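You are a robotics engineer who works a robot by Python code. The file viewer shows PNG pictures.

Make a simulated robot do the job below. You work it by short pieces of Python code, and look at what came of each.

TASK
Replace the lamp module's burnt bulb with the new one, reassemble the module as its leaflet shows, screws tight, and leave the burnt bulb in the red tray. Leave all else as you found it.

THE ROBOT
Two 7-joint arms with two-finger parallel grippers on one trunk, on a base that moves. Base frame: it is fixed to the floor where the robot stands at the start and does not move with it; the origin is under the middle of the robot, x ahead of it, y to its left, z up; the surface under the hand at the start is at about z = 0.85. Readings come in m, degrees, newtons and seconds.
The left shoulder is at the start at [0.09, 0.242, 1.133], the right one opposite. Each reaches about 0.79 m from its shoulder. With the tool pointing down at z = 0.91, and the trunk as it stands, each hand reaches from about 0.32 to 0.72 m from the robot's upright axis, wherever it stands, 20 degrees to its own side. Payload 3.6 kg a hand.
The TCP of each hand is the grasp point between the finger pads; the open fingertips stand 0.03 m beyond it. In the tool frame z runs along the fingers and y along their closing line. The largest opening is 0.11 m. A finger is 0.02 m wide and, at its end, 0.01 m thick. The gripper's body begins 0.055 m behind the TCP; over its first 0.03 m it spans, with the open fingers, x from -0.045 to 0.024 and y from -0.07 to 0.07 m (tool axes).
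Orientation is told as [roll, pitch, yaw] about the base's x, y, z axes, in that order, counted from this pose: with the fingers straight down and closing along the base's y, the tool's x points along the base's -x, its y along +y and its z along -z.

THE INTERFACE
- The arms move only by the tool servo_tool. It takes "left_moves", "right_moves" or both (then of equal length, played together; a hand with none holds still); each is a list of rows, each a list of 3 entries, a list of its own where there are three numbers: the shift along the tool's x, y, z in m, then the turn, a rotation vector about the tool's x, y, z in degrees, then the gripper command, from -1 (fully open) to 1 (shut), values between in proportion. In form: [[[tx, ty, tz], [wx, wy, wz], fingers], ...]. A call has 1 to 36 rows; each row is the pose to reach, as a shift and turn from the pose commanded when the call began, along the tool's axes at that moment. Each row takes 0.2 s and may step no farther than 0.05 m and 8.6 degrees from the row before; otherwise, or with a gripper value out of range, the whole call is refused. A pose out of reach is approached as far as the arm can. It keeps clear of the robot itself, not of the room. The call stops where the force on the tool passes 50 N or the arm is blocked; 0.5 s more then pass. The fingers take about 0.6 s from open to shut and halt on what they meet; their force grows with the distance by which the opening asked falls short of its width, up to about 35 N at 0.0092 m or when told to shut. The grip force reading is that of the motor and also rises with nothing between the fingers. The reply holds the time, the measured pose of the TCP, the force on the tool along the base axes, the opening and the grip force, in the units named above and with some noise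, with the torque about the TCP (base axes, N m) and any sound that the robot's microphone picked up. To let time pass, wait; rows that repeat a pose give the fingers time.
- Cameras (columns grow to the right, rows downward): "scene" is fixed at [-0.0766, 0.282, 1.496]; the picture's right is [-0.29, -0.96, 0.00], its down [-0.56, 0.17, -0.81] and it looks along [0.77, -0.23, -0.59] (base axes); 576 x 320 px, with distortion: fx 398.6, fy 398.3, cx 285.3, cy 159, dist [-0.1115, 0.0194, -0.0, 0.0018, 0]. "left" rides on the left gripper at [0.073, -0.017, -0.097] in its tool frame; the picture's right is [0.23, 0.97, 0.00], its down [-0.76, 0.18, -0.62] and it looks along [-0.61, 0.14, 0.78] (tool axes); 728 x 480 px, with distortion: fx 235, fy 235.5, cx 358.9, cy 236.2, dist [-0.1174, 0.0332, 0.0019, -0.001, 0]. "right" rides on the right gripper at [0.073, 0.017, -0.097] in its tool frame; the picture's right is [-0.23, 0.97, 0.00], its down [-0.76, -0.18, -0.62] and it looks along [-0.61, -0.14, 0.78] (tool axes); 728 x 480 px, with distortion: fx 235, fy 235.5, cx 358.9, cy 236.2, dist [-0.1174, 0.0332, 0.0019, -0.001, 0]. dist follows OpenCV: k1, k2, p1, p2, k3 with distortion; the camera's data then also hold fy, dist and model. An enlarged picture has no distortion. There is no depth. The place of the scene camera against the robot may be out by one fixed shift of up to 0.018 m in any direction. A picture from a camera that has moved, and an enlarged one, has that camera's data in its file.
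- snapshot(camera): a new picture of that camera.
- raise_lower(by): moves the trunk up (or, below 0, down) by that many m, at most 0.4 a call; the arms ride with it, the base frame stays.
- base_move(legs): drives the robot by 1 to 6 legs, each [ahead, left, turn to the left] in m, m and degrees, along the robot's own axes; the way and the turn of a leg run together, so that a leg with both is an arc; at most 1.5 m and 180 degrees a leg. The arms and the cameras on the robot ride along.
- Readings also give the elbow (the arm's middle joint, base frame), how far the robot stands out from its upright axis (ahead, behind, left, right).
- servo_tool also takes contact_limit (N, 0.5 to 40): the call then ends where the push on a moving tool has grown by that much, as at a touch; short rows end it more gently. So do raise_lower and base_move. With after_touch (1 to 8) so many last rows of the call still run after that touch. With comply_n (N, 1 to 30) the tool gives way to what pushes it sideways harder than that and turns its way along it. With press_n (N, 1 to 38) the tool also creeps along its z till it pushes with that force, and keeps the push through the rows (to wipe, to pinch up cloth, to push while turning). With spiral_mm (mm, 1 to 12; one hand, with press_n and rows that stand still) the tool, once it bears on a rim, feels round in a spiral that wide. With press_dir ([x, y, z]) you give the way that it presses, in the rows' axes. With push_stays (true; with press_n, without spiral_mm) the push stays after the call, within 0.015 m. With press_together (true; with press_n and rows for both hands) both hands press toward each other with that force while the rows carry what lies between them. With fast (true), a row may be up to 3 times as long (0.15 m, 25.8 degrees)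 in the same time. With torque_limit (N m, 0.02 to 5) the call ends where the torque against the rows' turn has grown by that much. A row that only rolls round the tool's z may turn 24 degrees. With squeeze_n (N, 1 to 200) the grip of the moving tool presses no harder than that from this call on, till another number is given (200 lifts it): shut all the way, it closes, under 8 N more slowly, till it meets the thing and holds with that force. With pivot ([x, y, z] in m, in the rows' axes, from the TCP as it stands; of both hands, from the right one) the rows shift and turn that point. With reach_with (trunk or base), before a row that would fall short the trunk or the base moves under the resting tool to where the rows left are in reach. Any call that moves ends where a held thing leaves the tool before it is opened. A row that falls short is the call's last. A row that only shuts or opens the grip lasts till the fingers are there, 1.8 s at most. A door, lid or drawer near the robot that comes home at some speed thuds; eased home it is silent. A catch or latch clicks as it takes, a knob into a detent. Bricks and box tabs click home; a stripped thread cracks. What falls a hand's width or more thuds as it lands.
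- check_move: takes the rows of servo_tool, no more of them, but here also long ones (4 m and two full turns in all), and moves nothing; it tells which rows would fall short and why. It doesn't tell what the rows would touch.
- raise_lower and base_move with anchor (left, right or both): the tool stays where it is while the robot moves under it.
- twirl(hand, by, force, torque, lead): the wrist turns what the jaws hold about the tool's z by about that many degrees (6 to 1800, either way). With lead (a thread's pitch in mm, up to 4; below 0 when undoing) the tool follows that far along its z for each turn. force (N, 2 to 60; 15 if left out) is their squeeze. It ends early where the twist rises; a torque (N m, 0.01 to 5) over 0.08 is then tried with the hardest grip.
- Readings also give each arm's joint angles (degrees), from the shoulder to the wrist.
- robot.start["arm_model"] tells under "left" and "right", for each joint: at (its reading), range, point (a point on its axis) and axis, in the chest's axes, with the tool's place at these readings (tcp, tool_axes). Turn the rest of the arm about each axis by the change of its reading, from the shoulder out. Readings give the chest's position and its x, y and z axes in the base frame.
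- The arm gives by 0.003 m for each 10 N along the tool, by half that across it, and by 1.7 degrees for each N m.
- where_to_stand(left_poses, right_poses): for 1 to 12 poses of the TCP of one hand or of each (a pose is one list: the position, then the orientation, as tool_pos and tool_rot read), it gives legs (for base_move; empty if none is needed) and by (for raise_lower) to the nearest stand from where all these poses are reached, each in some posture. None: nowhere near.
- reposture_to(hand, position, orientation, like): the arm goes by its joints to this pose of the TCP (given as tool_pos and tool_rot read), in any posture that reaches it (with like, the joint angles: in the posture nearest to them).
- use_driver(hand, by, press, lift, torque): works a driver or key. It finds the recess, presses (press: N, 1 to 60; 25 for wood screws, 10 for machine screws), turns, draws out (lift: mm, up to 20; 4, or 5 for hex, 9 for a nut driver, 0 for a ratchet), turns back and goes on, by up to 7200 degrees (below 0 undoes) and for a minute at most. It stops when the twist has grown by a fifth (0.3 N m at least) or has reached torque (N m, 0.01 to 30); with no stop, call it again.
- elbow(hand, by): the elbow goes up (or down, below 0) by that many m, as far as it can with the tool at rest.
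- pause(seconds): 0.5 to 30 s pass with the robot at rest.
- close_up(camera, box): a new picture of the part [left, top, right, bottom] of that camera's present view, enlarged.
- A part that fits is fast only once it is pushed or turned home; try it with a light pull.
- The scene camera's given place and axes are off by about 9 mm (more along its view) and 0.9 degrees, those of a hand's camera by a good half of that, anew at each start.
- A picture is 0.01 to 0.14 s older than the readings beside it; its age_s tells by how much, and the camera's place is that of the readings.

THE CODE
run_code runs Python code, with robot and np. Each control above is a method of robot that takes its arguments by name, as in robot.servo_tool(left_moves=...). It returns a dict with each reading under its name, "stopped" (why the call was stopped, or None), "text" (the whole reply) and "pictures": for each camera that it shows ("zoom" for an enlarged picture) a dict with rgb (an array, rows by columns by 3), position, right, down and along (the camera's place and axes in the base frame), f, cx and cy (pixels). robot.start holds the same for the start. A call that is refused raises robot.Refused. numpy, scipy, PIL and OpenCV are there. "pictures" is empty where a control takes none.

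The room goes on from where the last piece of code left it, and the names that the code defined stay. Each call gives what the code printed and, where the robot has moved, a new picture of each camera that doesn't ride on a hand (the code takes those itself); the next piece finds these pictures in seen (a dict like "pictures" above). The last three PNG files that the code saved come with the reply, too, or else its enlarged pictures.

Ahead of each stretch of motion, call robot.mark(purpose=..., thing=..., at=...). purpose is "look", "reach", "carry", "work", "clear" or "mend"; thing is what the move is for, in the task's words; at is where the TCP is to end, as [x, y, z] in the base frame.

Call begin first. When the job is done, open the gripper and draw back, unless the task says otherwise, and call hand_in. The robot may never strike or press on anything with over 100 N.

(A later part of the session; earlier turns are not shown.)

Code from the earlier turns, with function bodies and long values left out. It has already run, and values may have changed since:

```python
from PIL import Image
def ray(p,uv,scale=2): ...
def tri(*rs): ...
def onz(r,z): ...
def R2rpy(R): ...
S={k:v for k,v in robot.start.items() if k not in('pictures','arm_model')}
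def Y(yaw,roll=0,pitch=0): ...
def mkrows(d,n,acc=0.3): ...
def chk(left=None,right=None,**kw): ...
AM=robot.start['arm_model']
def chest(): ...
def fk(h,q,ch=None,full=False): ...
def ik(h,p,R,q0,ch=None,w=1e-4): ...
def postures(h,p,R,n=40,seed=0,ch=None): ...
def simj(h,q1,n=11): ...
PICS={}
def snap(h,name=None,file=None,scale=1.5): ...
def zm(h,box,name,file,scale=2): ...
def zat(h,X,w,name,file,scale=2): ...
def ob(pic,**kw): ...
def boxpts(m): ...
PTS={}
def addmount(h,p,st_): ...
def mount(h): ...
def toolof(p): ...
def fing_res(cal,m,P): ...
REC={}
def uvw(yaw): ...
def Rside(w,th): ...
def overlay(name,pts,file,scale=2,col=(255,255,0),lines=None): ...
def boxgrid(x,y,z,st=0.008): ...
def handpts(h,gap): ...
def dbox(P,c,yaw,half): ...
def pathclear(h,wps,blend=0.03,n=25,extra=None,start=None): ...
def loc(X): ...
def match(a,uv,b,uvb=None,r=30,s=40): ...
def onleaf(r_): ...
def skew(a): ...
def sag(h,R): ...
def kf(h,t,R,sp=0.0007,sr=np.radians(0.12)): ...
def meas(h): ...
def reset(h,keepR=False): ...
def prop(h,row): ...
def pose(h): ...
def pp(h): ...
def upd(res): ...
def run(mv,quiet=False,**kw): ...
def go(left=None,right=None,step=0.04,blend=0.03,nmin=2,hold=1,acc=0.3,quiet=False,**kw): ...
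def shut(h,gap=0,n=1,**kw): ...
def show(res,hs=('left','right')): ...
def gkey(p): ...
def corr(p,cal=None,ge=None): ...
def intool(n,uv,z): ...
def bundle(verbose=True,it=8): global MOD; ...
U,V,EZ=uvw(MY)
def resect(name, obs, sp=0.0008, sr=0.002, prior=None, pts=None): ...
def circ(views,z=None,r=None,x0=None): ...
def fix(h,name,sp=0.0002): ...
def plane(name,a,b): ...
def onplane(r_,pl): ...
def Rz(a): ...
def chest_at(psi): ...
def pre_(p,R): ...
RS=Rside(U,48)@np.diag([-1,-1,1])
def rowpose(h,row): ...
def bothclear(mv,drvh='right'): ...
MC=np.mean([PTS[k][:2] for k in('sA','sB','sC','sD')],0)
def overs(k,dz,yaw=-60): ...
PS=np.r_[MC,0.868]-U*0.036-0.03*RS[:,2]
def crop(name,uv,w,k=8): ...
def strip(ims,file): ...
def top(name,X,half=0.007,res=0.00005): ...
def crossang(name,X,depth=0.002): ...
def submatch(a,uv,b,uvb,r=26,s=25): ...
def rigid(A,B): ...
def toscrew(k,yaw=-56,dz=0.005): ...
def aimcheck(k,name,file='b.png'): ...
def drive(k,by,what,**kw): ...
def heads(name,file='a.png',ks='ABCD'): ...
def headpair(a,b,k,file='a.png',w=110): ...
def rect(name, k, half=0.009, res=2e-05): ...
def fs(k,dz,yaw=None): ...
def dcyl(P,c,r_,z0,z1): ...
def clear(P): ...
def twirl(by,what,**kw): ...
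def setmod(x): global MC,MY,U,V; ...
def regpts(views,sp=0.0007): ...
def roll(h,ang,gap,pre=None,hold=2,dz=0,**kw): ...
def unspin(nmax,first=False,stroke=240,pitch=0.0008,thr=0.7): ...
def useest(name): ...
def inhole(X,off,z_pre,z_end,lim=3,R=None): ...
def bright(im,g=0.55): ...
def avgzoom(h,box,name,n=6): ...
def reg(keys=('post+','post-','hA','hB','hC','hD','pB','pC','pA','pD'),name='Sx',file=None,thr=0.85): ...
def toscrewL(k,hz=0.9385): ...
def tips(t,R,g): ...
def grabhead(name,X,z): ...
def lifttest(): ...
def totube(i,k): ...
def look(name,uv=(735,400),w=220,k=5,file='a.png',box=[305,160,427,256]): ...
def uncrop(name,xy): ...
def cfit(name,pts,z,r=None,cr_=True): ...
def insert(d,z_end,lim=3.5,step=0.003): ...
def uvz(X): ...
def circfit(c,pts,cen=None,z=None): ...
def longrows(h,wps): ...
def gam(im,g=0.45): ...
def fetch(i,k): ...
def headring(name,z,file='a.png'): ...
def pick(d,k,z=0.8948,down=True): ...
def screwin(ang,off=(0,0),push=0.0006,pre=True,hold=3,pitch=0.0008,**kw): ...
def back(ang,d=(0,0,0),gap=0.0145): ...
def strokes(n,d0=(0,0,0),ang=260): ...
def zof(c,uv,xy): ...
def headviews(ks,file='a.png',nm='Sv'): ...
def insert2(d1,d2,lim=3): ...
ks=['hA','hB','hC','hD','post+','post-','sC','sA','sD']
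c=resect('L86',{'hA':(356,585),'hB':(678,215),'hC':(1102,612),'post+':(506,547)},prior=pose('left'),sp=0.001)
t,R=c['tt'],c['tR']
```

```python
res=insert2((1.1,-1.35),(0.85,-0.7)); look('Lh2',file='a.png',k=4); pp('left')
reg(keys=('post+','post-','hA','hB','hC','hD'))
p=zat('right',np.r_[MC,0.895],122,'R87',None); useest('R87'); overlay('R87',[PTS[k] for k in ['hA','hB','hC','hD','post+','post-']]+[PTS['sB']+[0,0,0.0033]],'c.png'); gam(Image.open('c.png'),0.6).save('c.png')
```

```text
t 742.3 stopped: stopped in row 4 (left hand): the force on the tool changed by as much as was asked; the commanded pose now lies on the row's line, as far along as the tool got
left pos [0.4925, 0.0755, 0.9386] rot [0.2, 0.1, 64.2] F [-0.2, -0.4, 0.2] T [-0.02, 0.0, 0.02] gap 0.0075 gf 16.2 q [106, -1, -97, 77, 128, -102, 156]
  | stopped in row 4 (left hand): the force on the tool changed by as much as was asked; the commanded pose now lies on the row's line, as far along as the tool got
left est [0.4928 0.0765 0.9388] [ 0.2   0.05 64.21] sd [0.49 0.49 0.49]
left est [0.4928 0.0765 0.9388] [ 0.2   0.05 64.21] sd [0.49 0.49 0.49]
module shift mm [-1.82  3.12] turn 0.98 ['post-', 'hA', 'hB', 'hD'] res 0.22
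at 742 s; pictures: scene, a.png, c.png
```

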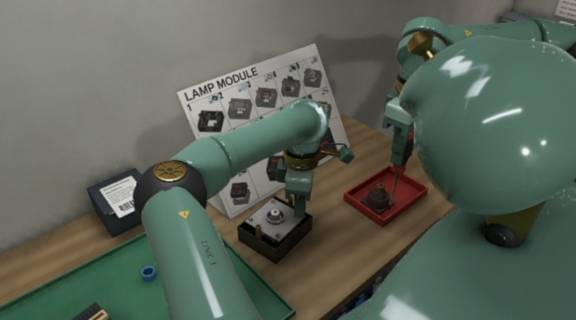

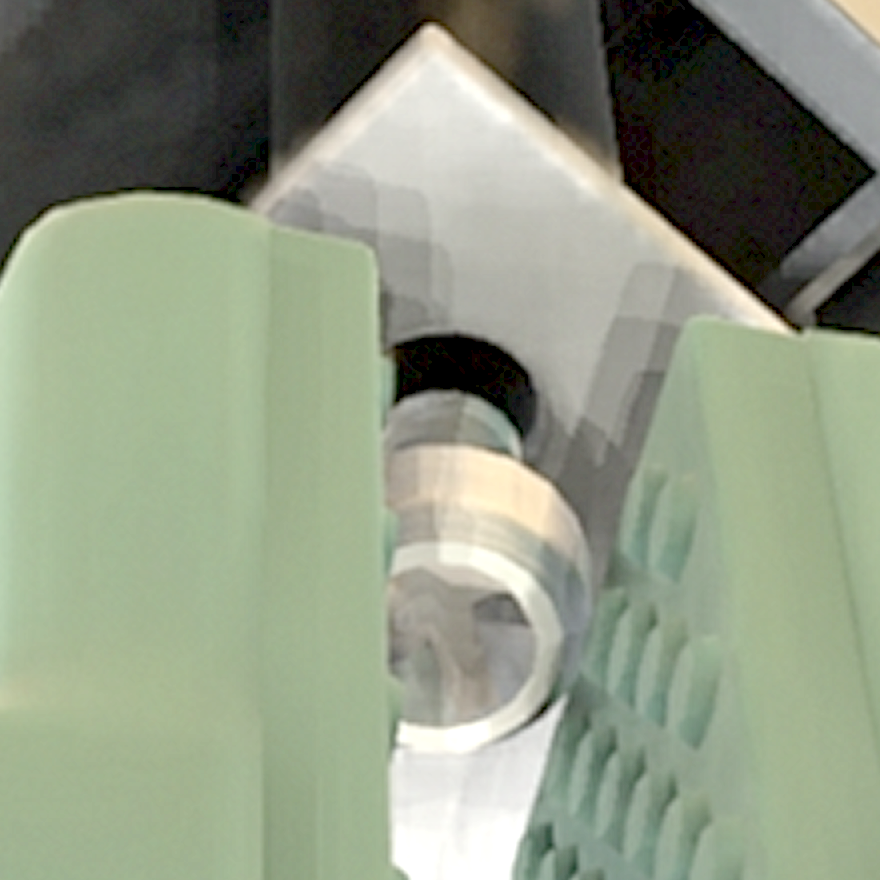

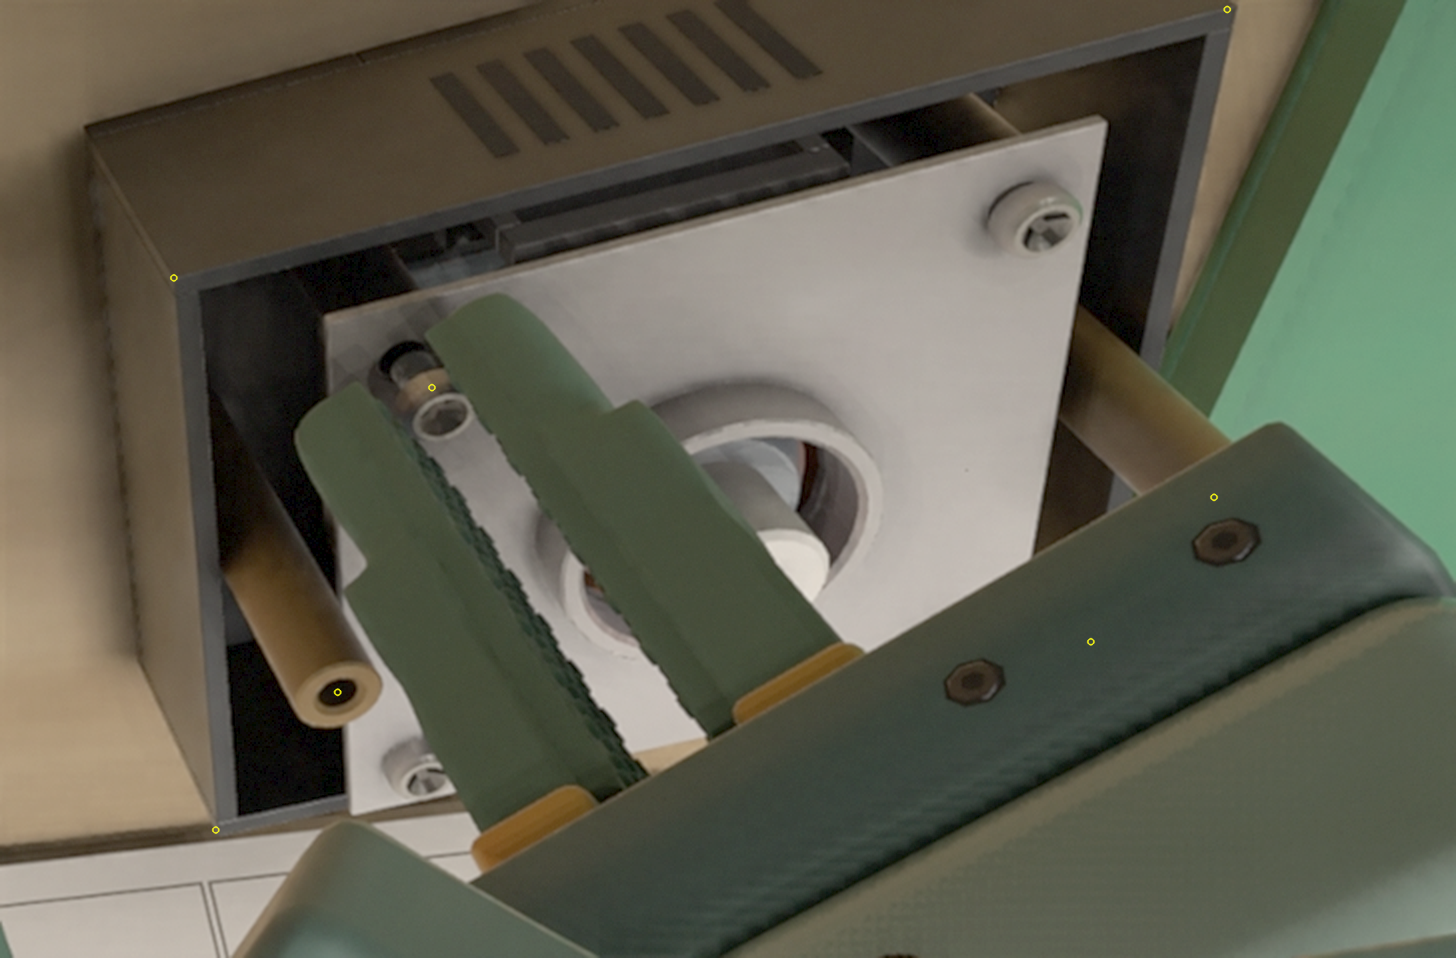

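```python
t,R=pose('left')
a=cfit('Lh2',[(392,348),(420,337),(455,333),(495,346),(525,372),(538,405),(524,440)],t[2]-0.8993,2.8)
for ze in (0.0382,0.039): e=cfit('Lh2',[(386,420),(412,397),(450,390),(485,400),(512,425),(524,455)],ze,2.36)
cr=resect('R87',{'post+':(339,692),'hB':(176,280),'hA':(217,831),'hC':(1233,10)},prior=pose('right'),sp=0.001)
c=corr(PICS['Lh2']); Hd,_=tri(ray(c,uncrop('Lh2',(443,646))),ray(cr,(442,416))); print('head',uvz(Hd),_,(R.T@(Hd-t))*1000)
Ho_,_=tri(ray(c,uncrop('Lh2',(451,405))),ray(cr,(402,362))); print('hole',uvz(Ho_),_,(R.T@(Ho_-t))*1000)
gam(crop('R87',(420,385),160,6),0.55).save('a.png')
```

```text
c [-0.03  0.12] r 2.8 res 0.11
c [-0.91  0.34] r 2.36 res 0.06
c [-1.32  0.47] r 2.36 res 0.07
R87 err mm [-0.2  0.6  0.8] deg [ 0.01 -0.01  0.14] res 0.8 tcp [ 0.4391 -0.104   1.0778] [-0.13 -0.25 29.86]
head [ 36.781  -35.3081   0.9116] [np.float64(0.1), np.float64(0.1)] [-1.0038 -0.0914 27.2059]
hole [ 38.1454 -37.5444   0.9019] [np.float64(0.0), np.float64(0.0)] [ 1.6069 -0.1833 36.8839]
at 742 s; pictures: a.png
```

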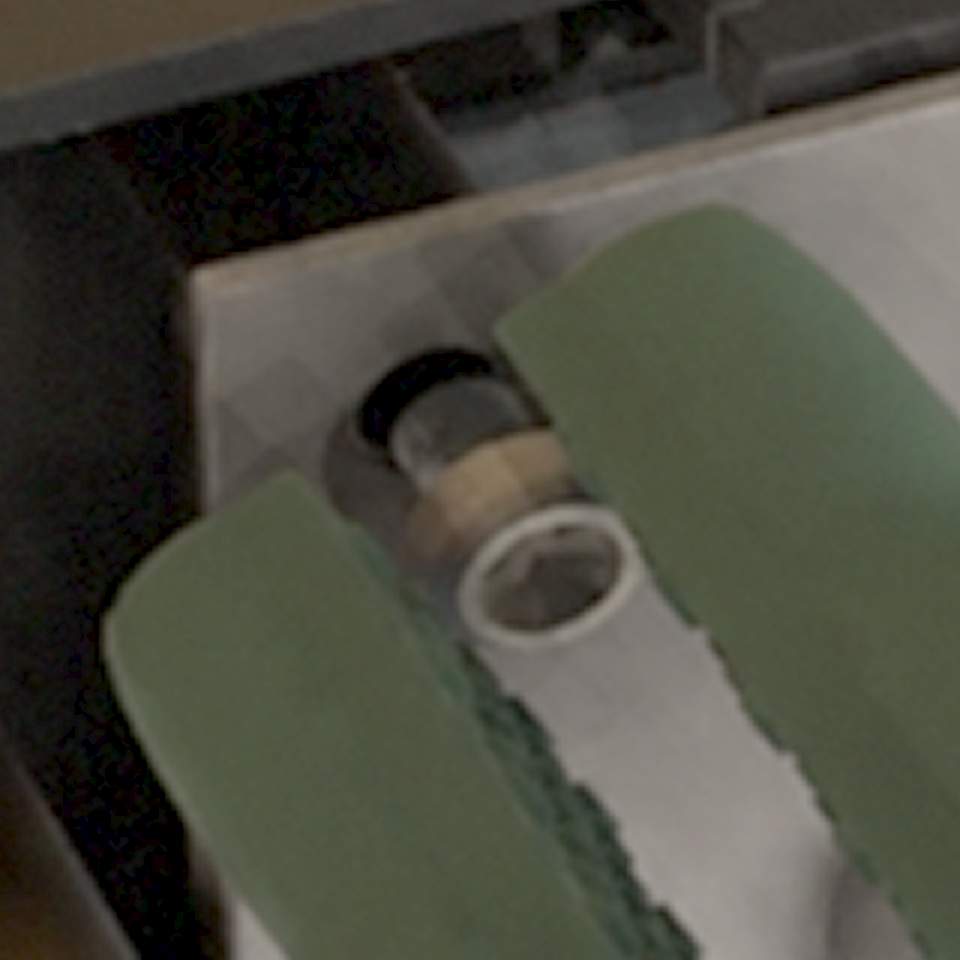

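```python
t,R=pose('left'); a=(t+R@np.r_[np.array((1.15,-0.25))/1000,0])[:2]; b=(t+R@np.r_[np.array((0.65,0.85))/1000,0])[:2]
res=go(left=[([*a,t[2]],R),([*a,0.9367],R),([*b,0.9363],R),([*b,0.931],R)],step=0.001,blend=0.0002,contact_limit=3.5,acc=0.1)
look('Lh2',file='a.png',k=4); pp('left')
reg(keys=('post+','post-','hA','hB','hC','hD'))
p=zat('right',np.r_[MC,0.895],122,'R88',None); useest('R88'); overlay('R88',[PTS[k] for k in ['hA','hB','hC','hD','post+','post-']]+[PTS['sB']+[0,0,0.0033]],'c.png'); gam(Image.open('c.png'),0.6).save('c.png')
```

```text
t 744.8 stopped: stopped in row 10 (left hand): the force on the tool changed by as much as was asked; the commanded pose now lies on the row's line, as far along as the tool got
left pos [0.4921, 0.0764, 0.9339] rot [0.2, 0.1, 64.2] F [-0.8, -0.1, -0.9] T [-0.02, 0.03, 0.01] gap 0.0075 gf 15.0 q [106, -1, -97, 77, 128, -101, 156]
  | stopped in row 10 (left hand): the force on the tool changed by as much as was asked; the commanded pose now lies on the row's line, as far along as the tool got
left est [0.4917 0.0763 0.9342] [ 0.21  0.06 64.2 ] sd [0.49 0.49 0.49]
left est [0.4917 0.0763 0.9342] [ 0.21  0.06 64.2 ] sd [0.49 0.49 0.49]
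module shift mm [-1.81  2.65] turn 1.15 ['post-', 'hA', 'hB', 'hD'] res 0.23
at 745 s; pictures: scene, a.png, c.png
```

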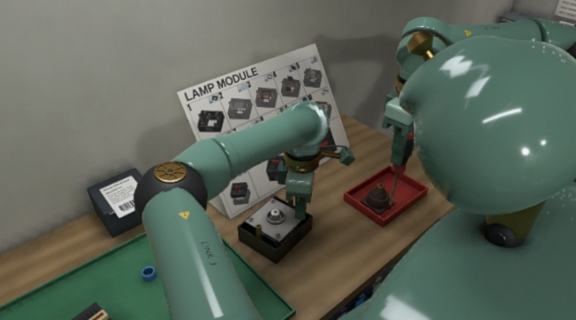

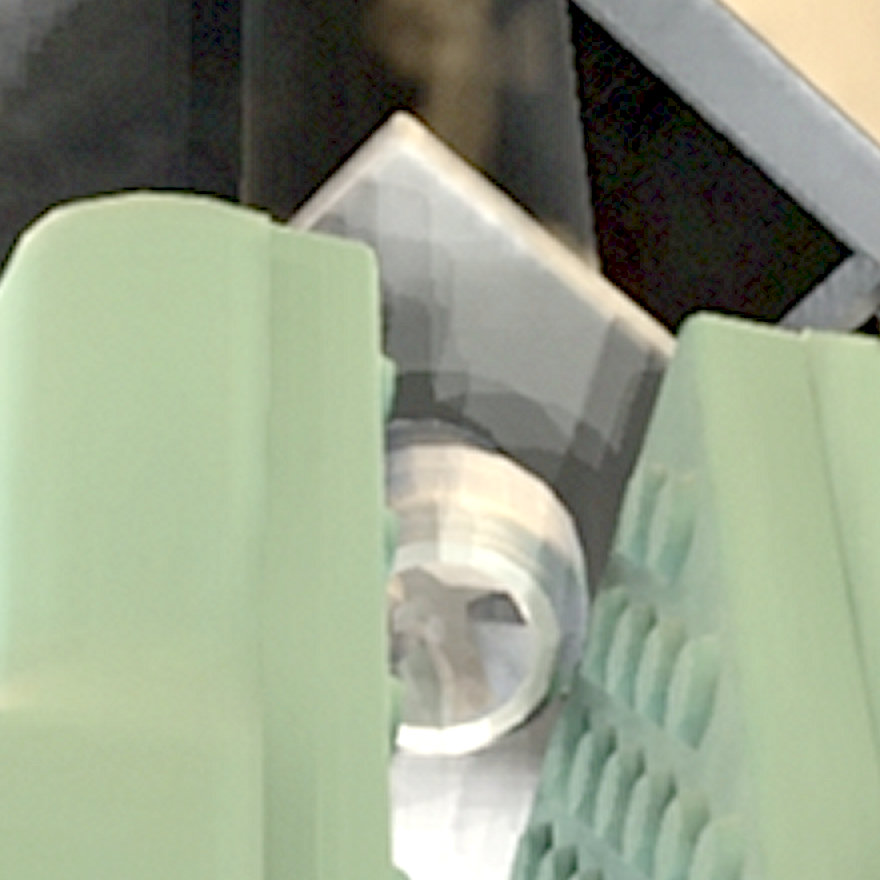

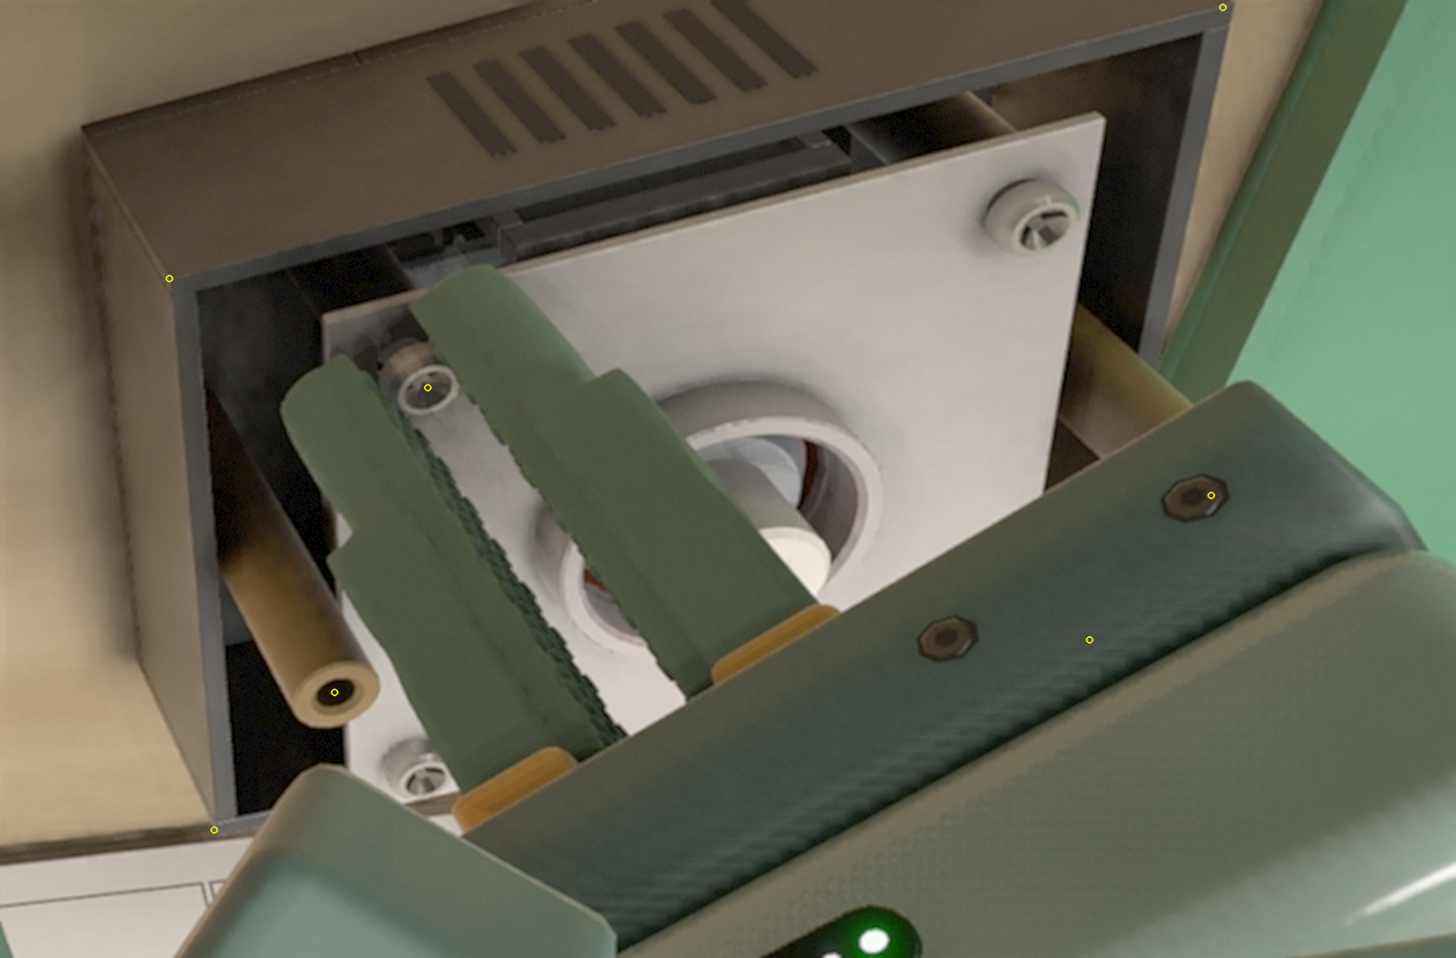

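```python
robot.mark(purpose='work',thing='screw B, turn it in by hand',at=[*PTS['oB'][:2],0.9315])
res=screwin(260,off=(-1.05,0),push=0.0007,pre=False)
if not res['stopped']: strokes(3,(-1.0,0,-0.3))
look('Lh2',file='a.png',k=4); reg(keys=('post+','post-','hA','hB','hC','hD'),file='b.png')
p=zat('right',np.r_[MC,0.895],122,'R89',None); useest('R89'); overlay('R89',[PTS[k] for k in ['hA','hB','hC','hD','post+','post-','pA','pB','pC','pD','sA','sB','sC','sD']],'c.png'); gam(Image.open('c.png'),0.6).save('c.png')
```

```text
in 260 t 748.2 z 0.9329 pos [0.4937, 0.0748, 0.9329] yaw 164.1 F [0.76, -0.59, 1.6] T [-0.05, -0.03, -0.01] gap 0.0075 gf 15.5 []
in 260 t 755.5 z 0.9326 pos [0.4936, 0.0762, 0.9331] yaw 164.0 F [-0.13, 0.26, 1.58] T [-0.03, 0.02, 0.0] gap 0.0074 gf 15.4 []
in 260 t 762.7 z 0.932 pos [0.4936, 0.0764, 0.9326] yaw 164.0 F [1.32, 0.12, 2.0] T [-0.01, -0.02, -0.04] gap 0.0077 gf 15.1 []
in 260 t 770.6 z 0.9314 pos [0.4941, 0.0757, 0.9315] yaw 164.0 F [-0.18, 0.28, -0.3] T [-0.02, 0.0, -0.02] gap 0.0081 gf 15.9 []
reg failed ['post-', 'hB']
at 771 s; pictures: scene, a.png, b.png, c.png
```

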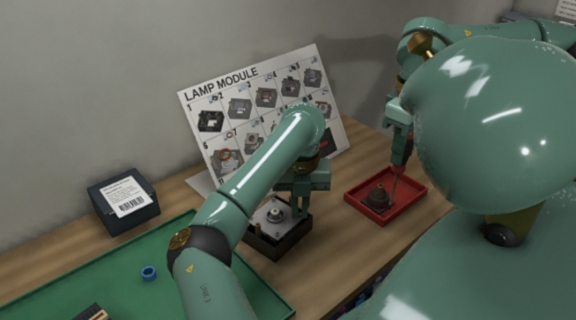

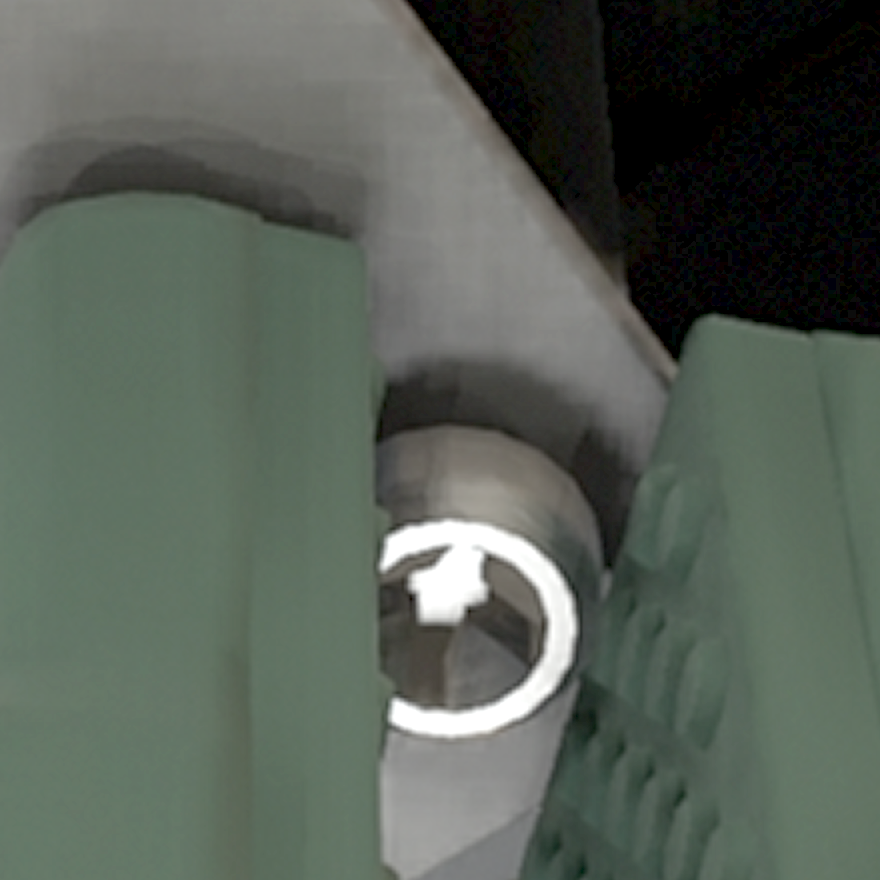

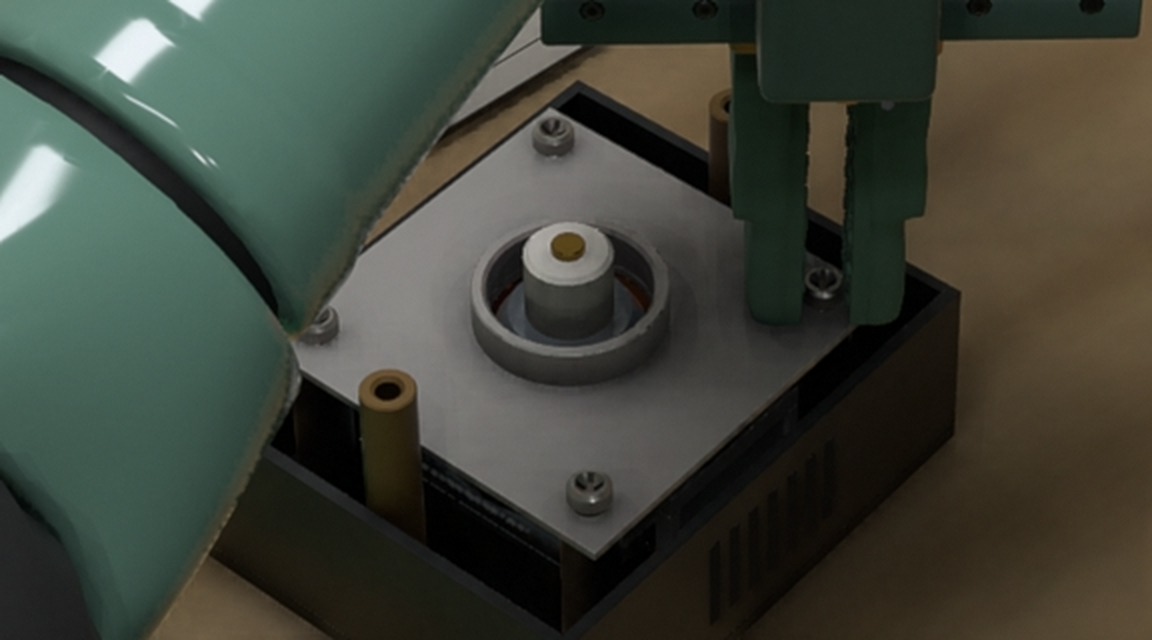

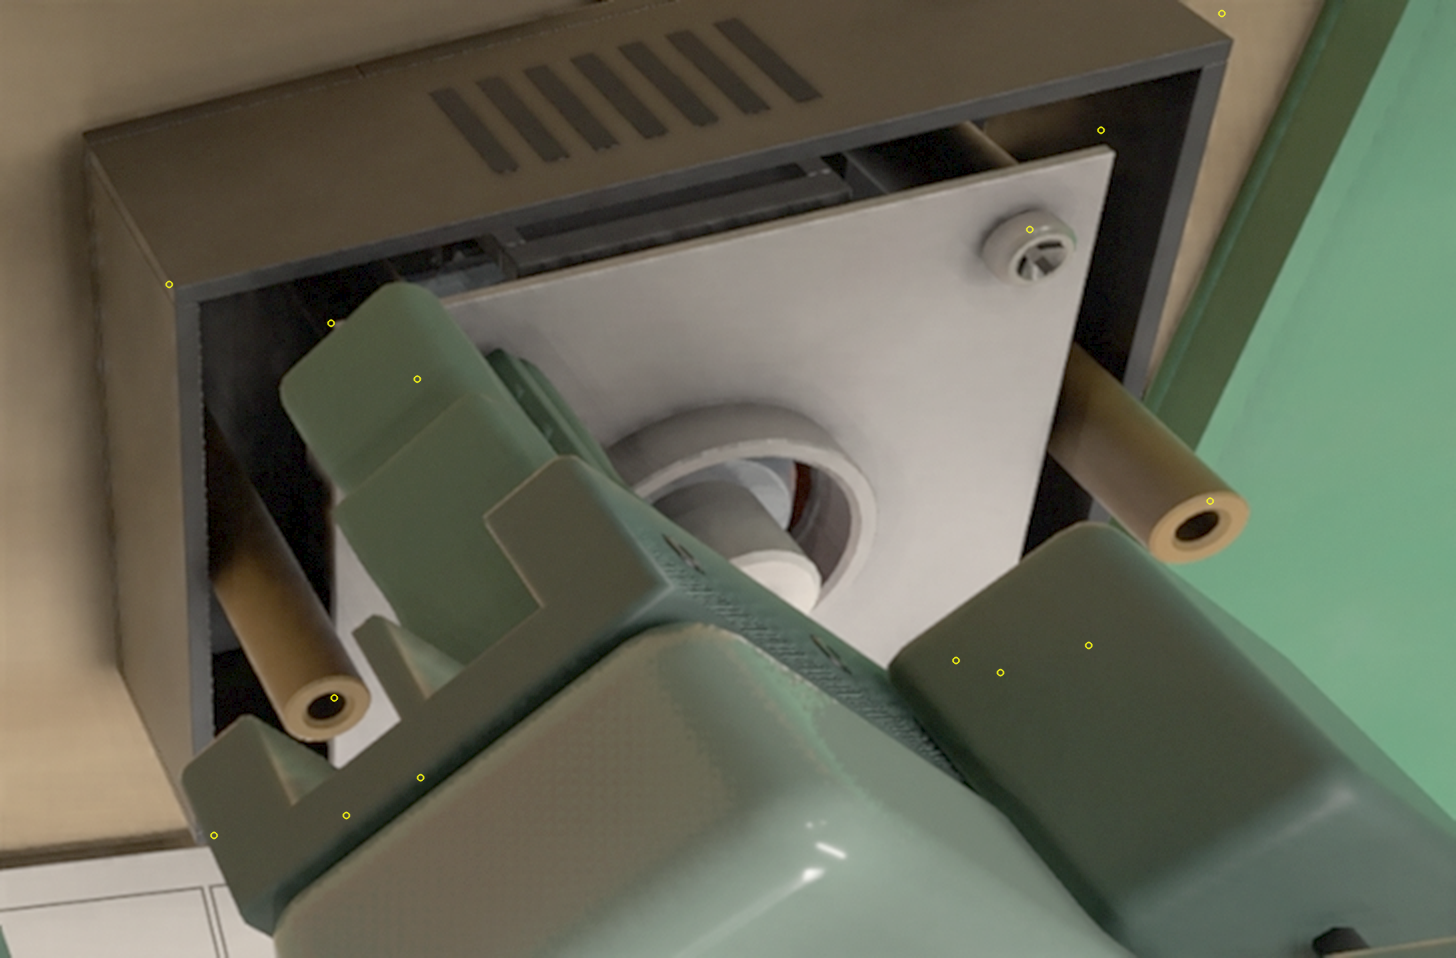

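```python
regpts({'R89':{'post+':(327,707),'post-':(1198,526),'hB':(175,290),'hC':(1233,41)},'Sx':{'post-':(388,389),'hB':(961,292),'hA':(579,82)}},sp=0.001)
cr=corr(PICS['R89']); cs=corr(PICS['Sx'])
print('pC',uvz(tri(ray(cr,(1113,153)),ray(cs,(594,553)))[0]),'pA',uvz(onz(ray(cs,(550,108)),0.8995)),'headC',uvz(tri(ray(cr,(1040,261)),ray(cs,(590,487)))[0]))
print([zof(cs,uv,PTS['s'+k]) for k,uv in zip('ABC',[(553,129),(823,283),(590,487)])])
avgzoom('left',[150,40,514,280],'L90',3); useest('L90'); ks=['hA','hB','hC','hD','post+','post-','sC','sA','sD','pA','pB','pC','pD']; overlay('L90',[PTS[k] for k in ks],'b.png'); gam(Image.open('b.png'),0.6).save('b.png')
```

```text
module shift [0.94 2.05] turn -0.39 max res 3.8
right est [ 0.4394 -0.1045  1.0774] [-0.1  -0.25 29.85] sd [0.19 0.19 0.19]
pC [-45.2279 -45.286    0.9   ] pA [44.4892 44.456   0.8995] headC [-36.0483 -35.9919   0.9047]
[(np.float64(0.90435), np.float64(0.03)), (np.float64(0.90445), np.float64(0.08)), (np.float64(0.904), np.float64(0.2))]
at 771 s; pictures: b.png
```

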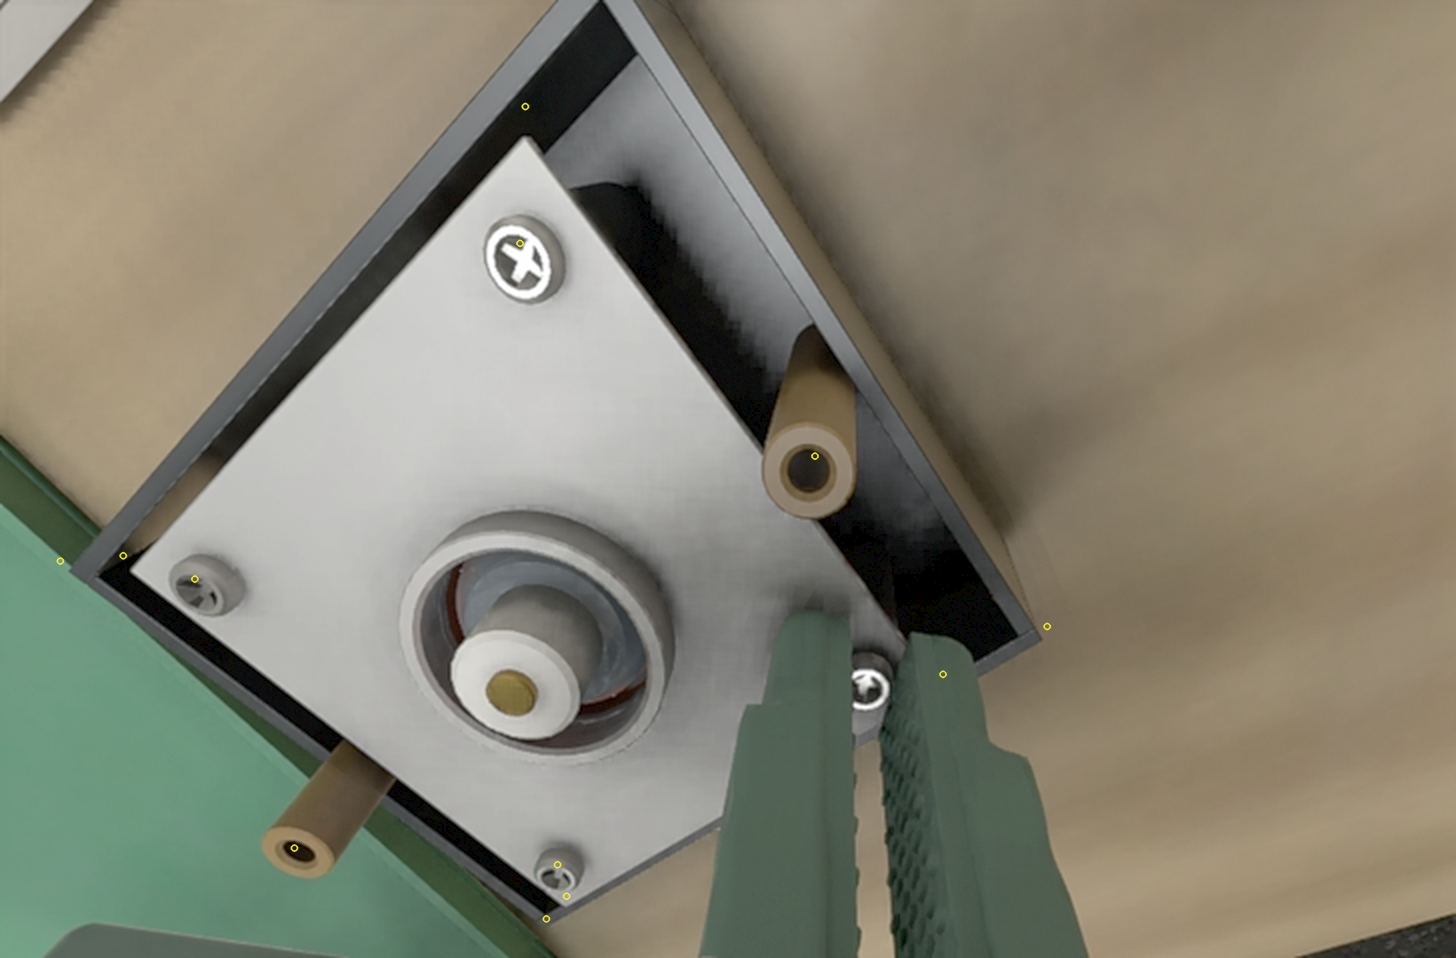

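```python
print(R2rpy(RS),PS,[k for k in REC])
def steadypose():
    RS=Rside(U,48)@np.diag([-1,-1,1]); PS=np.r_[MC,0.868]-U*0.036-0.03*RS[:,2]; return PS,RS
PS,RS=steadypose(); print(PS,R2rpy(RS))
t,R=pose('left'); pre=PS-0.055*RS[:,2]
wps=[([*t[:2],0.975],R,0.016),([0.455,0.135,0.995],Y(-125,0,-12),0.06),(pre-0.03*RS[:,2]+[0,0,0.01],RS,0.11),(pre,RS,0.11)]
pathclear('left',wps,blend=0.02); chk(left=wps+[(PS,RS,0.11)],blend=0.02)
```

```text
[  0.     -42.     -56.8773] [0.473  0.1714 0.8903] ['cover_in', 'cover_out', 'bar_in', 'bar_out', 'sleeve_in', 'sleeve_out', 'drv_in', 'hand_R', 'hand_L', 'steady', 'screw_free', 'tube0', 'tube1', 'tube2', 'tube3', 'plate_in', 'plate_mod', 'plate_out', 'ring_in', 'ring_mod', 'ring_out', 'bulb_in', 'bulb_mod', 'newbulb', 'pickC', 'pickA', 'pickD', 'pickB']
[0.4743 0.1737 0.8903] [ -0.     -42.     -57.2698]
{'table': (0.0494, np.float64(0.0)), 'leaf': (0.1078, np.float64(0.83)), 'mod': (0.0021, np.float64(0.0)), 'tray': (0.1339, np.float64(0.0))}
35 every row is in reach
at 771 s; pictures: scene
```

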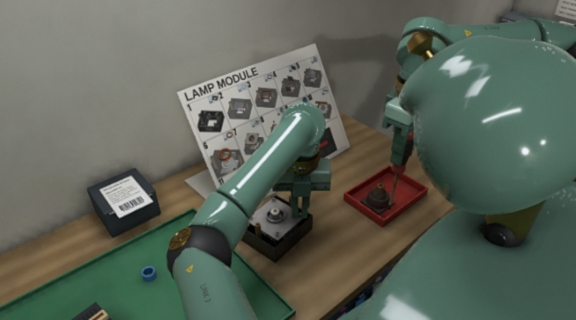

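```python
robot.mark(purpose='clear',thing='screw B, started in its thread',at=pose('left')[0].tolist())
shut('left',0.016,quiet=True)
robot.mark(purpose='reach',thing='housing, to steady it',at=PS.tolist())
go(left=wps,blend=0.02,step=0.043,acc=0.22)
reg(keys=('post+','post-','hA','hB','hC','hD'),file='b.png')
zm('left',[182,100,546,340],'L91',None); useest('L91'); overlay('L91',[PTS[k] for k in ks+['sB']],'a.png'); gam(Image.open('a.png'),0.6).save('a.png')
```

```text
t 777.4 stopped: None
left pos [0.4545, 0.2029, 0.9314] rot [0.3, -42.0, -57.7] F [0.4, -0.5, -0.4] T [0.05, 0.0, 0.0] gap 0.1077 gf 0.1 q [72, 43, -64, 114, 98, -72, 10]
  innov mm [ 0.1 -1.8  0.2] [0.5 0.1 0.9] deg [ 0.12 -0.19 -0.23]
left est [0.4547 0.2039 0.9316] [  0.21 -42.   -57.62] sd [0.4 0.4 0.4]
module shift mm [0.24 2.01] turn -0.62 ['post+', 'post-', 'hA', 'hB'] res 0.12
at 777 s; pictures: scene, b.png, a.png
```

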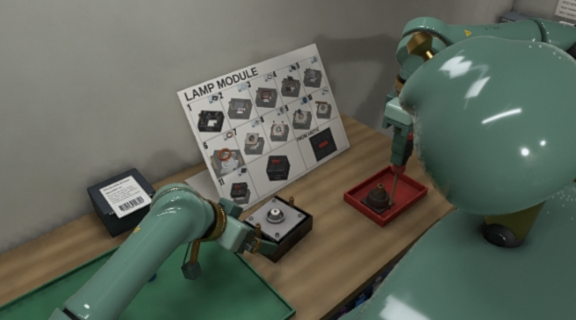

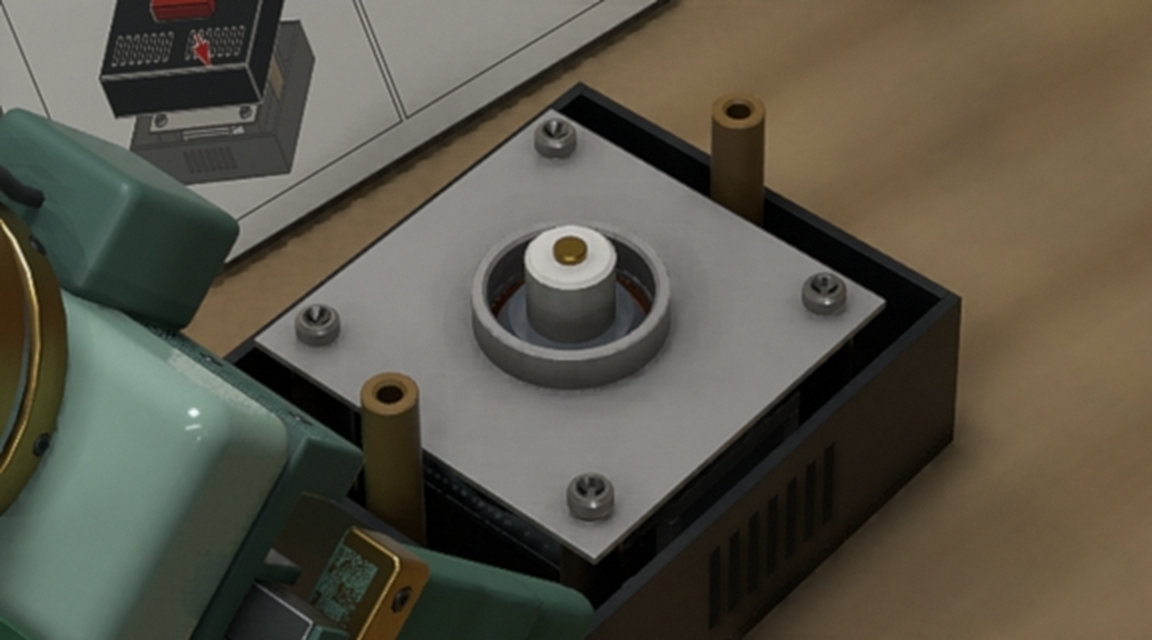

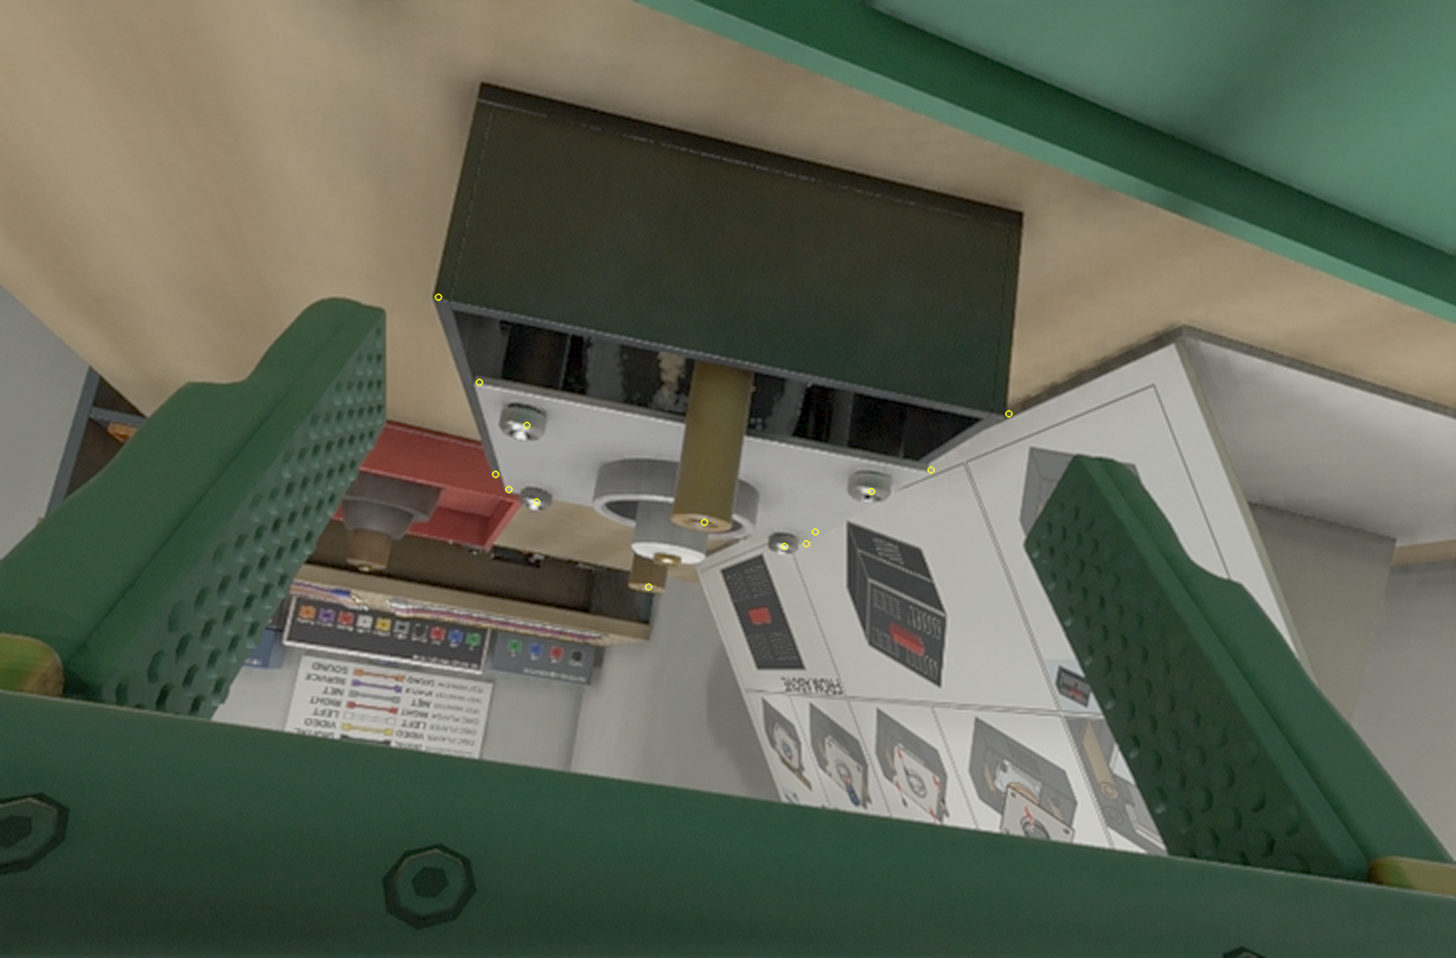

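```python
resect('L91',{'hC':(434,297),'hD':(1008,415),'post-':(701,521),'post+':(647,587),'LF':(1156,387)},prior=pose('left'),sp=0.0008); fix('left','L91')
PS,RS=steadypose()
res=go(left=[(PS-0.04*RS[:,2],RS,0.11),(PS,RS,0.11)],step=0.005,blend=0.004,contact_limit=5,acc=0.1,hold=0)
if not res['stopped']:
    robot.mark(purpose='work',thing='housing, steady it for tightening',at=PS.tolist())
    res=shut('left',0.0,squeeze_n=200); REC['steady2']=pose('left')
reg(keys=('post+','post-','hA','hB','pB','pA'),file='b.png')
print(AM['right']['range'])
for yw in (-56,-20,10):
    print(yw,robot.check_move(right_moves=longrows('right',[overs('B',0.03,yw),overs('B',0.006,yw),overs('D',0.03,yw),overs('D',0.006,yw),overs('A',0.006,yw),overs('C',0.006,yw)]))['text'], ik('right',*overs('B',0.006,yw),S['right_joint angles'])[0].round())
```

```text
L91 err mm [ 0.3 -0.2 -1. ] deg [-0.05  0.11  0.1 ] res 1.1 tcp [0.4553 0.2037 0.9312] [  0.1  -42.   -57.56]
left est [0.4553 0.2038 0.9313] [  0.17 -42.   -57.6 ] sd [0.19 0.19 0.19]
t 780.3 stopped: None
left pos [0.4749, 0.1732, 0.8912] rot [0.3, -41.8, -57.9] F [-1.3, 1.3, 1.0] T [-0.01, -0.03, 0.01] gap 0.1077 gf 0.1 q [68, 36, -67, 108, 91, -69, 8]
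  innov mm [ 1.4 -0.9  0.5] [ 0.4 -1.7  1.1] deg [ 0.29 -0.08 -0.2 ]
left est [0.474  0.1735 0.8905] [  0.13 -41.95 -57.64] sd [0.24 0.24 0.24]
t 781.2 stopped: None
left pos [0.4748, 0.1734, 0.8913] rot [0.3, -42.0, -57.9] F [-0.02, -0.36, 1.36] T [-0.08, 0.33, -0.11] gap 0.1038 gf 34.9 q [68, 36, -67, 108, 91, -69, 8]
left est [0.474  0.1735 0.8905] [  0.13 -41.95 -57.64] sd [0.25 0.25 0.25]
module shift mm [0.88 2.36] turn -0.9 ['post+', 'post-', 'hA', 'hB', 'pB', 'pA'] res 0.25
[[-66.0, 170.0], [-23.0, 147.0], [-147.0, 147.0], [2.0, 144.0], [-164.0, 164.0], [-164.0, 164.0], [-172.0, 172.0]]
-56 every row is in reach [ 129.   20. -103.   92.  -98.  105.  -73.]
-20 every row is in reach [ 128.   20. -102.   92.  -98.  106. -109.]
10 every row is in reach [ 129.   20. -102.   91.  -98.  105. -139.]
at 781 s; pictures: scene, b.png
```

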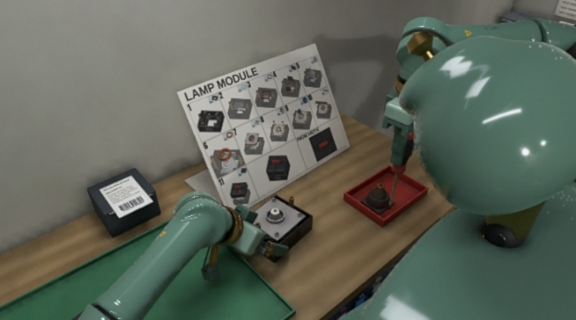

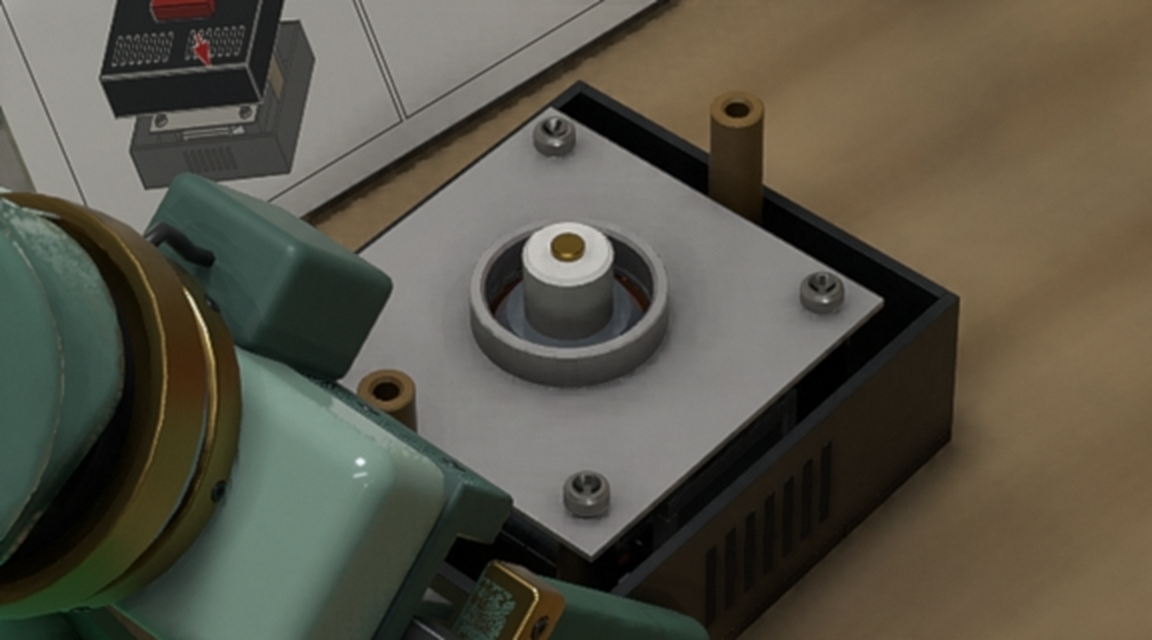

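```python
c=corr(PICS['L90']); ims=[]
for k,uv in zip('ABCD',[(520,263),(868,691),(556,877),(200,593)]):
    X=onz(ray(c,uv),0.9043); ims.append(gam(top('L90',X-[0,0,0.0]),0.6).resize((360,360))); print(k,crossang('L90',X),crossang('L90',X,0.001))
c=corr(PICS['R85']); ims2=[]
for k,uv in zip('ACD',[(422,780),(1042,229),(963,663)]):
    X=onz(ray(c,uv),0.9043); ims2.append(gam(top('R85',X),0.6).resize((360,360)))
c=corr(PICS['Lh2']); X=onz(ray(c,uncrop('Lh2',(451,628))),0.9043); ims2.append(gam(top('Lh2',X),0.6).resize((360,360))); print('B',crossang('Lh2',X),crossang('Lh2',X,0.001))
c=corr(PICS['LC']); X=onz(ray(c,uncrop('LC',(339,495))),0.9047); ims2.append(gam(top('LC',X),0.6).resize((360,360))); print('C',crossang('LC',X),crossang('LC',X,0.001))
strip(ims,'a.png'); strip(ims2,'b.png')
```

```text
A (np.float64(-38.242893241008204), np.float64(44.50027916253544)) (np.float64(-38.372778640140965), np.float64(43.476232648091454))
B (np.float64(-17.176544200397014), np.float64(2.9684373732586846)) (np.float64(14.293175316199669), np.float64(5.644370538437806))
C (np.float64(-25.963946940208583), np.float64(13.246398180064347)) (np.float64(16.3079327132186), np.float64(9.456247140495941))
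D (np.float64(34.49608670558915), np.float64(4.821554639048405)) (np.float64(-8.727687328939064), np.float64(4.733631793534705))
B (np.float64(-28.539741075354126), np.float64(5.017189683114951)) (np.float64(-6.306464686569683), np.float64(4.961581073950974))
C (np.float64(-33.34144577208408), np.float64(3.194107701662766)) (np.float64(1.2946809800354893), np.float64(5.459619837331302))
at 781 s; pictures: a.png, b.png
```

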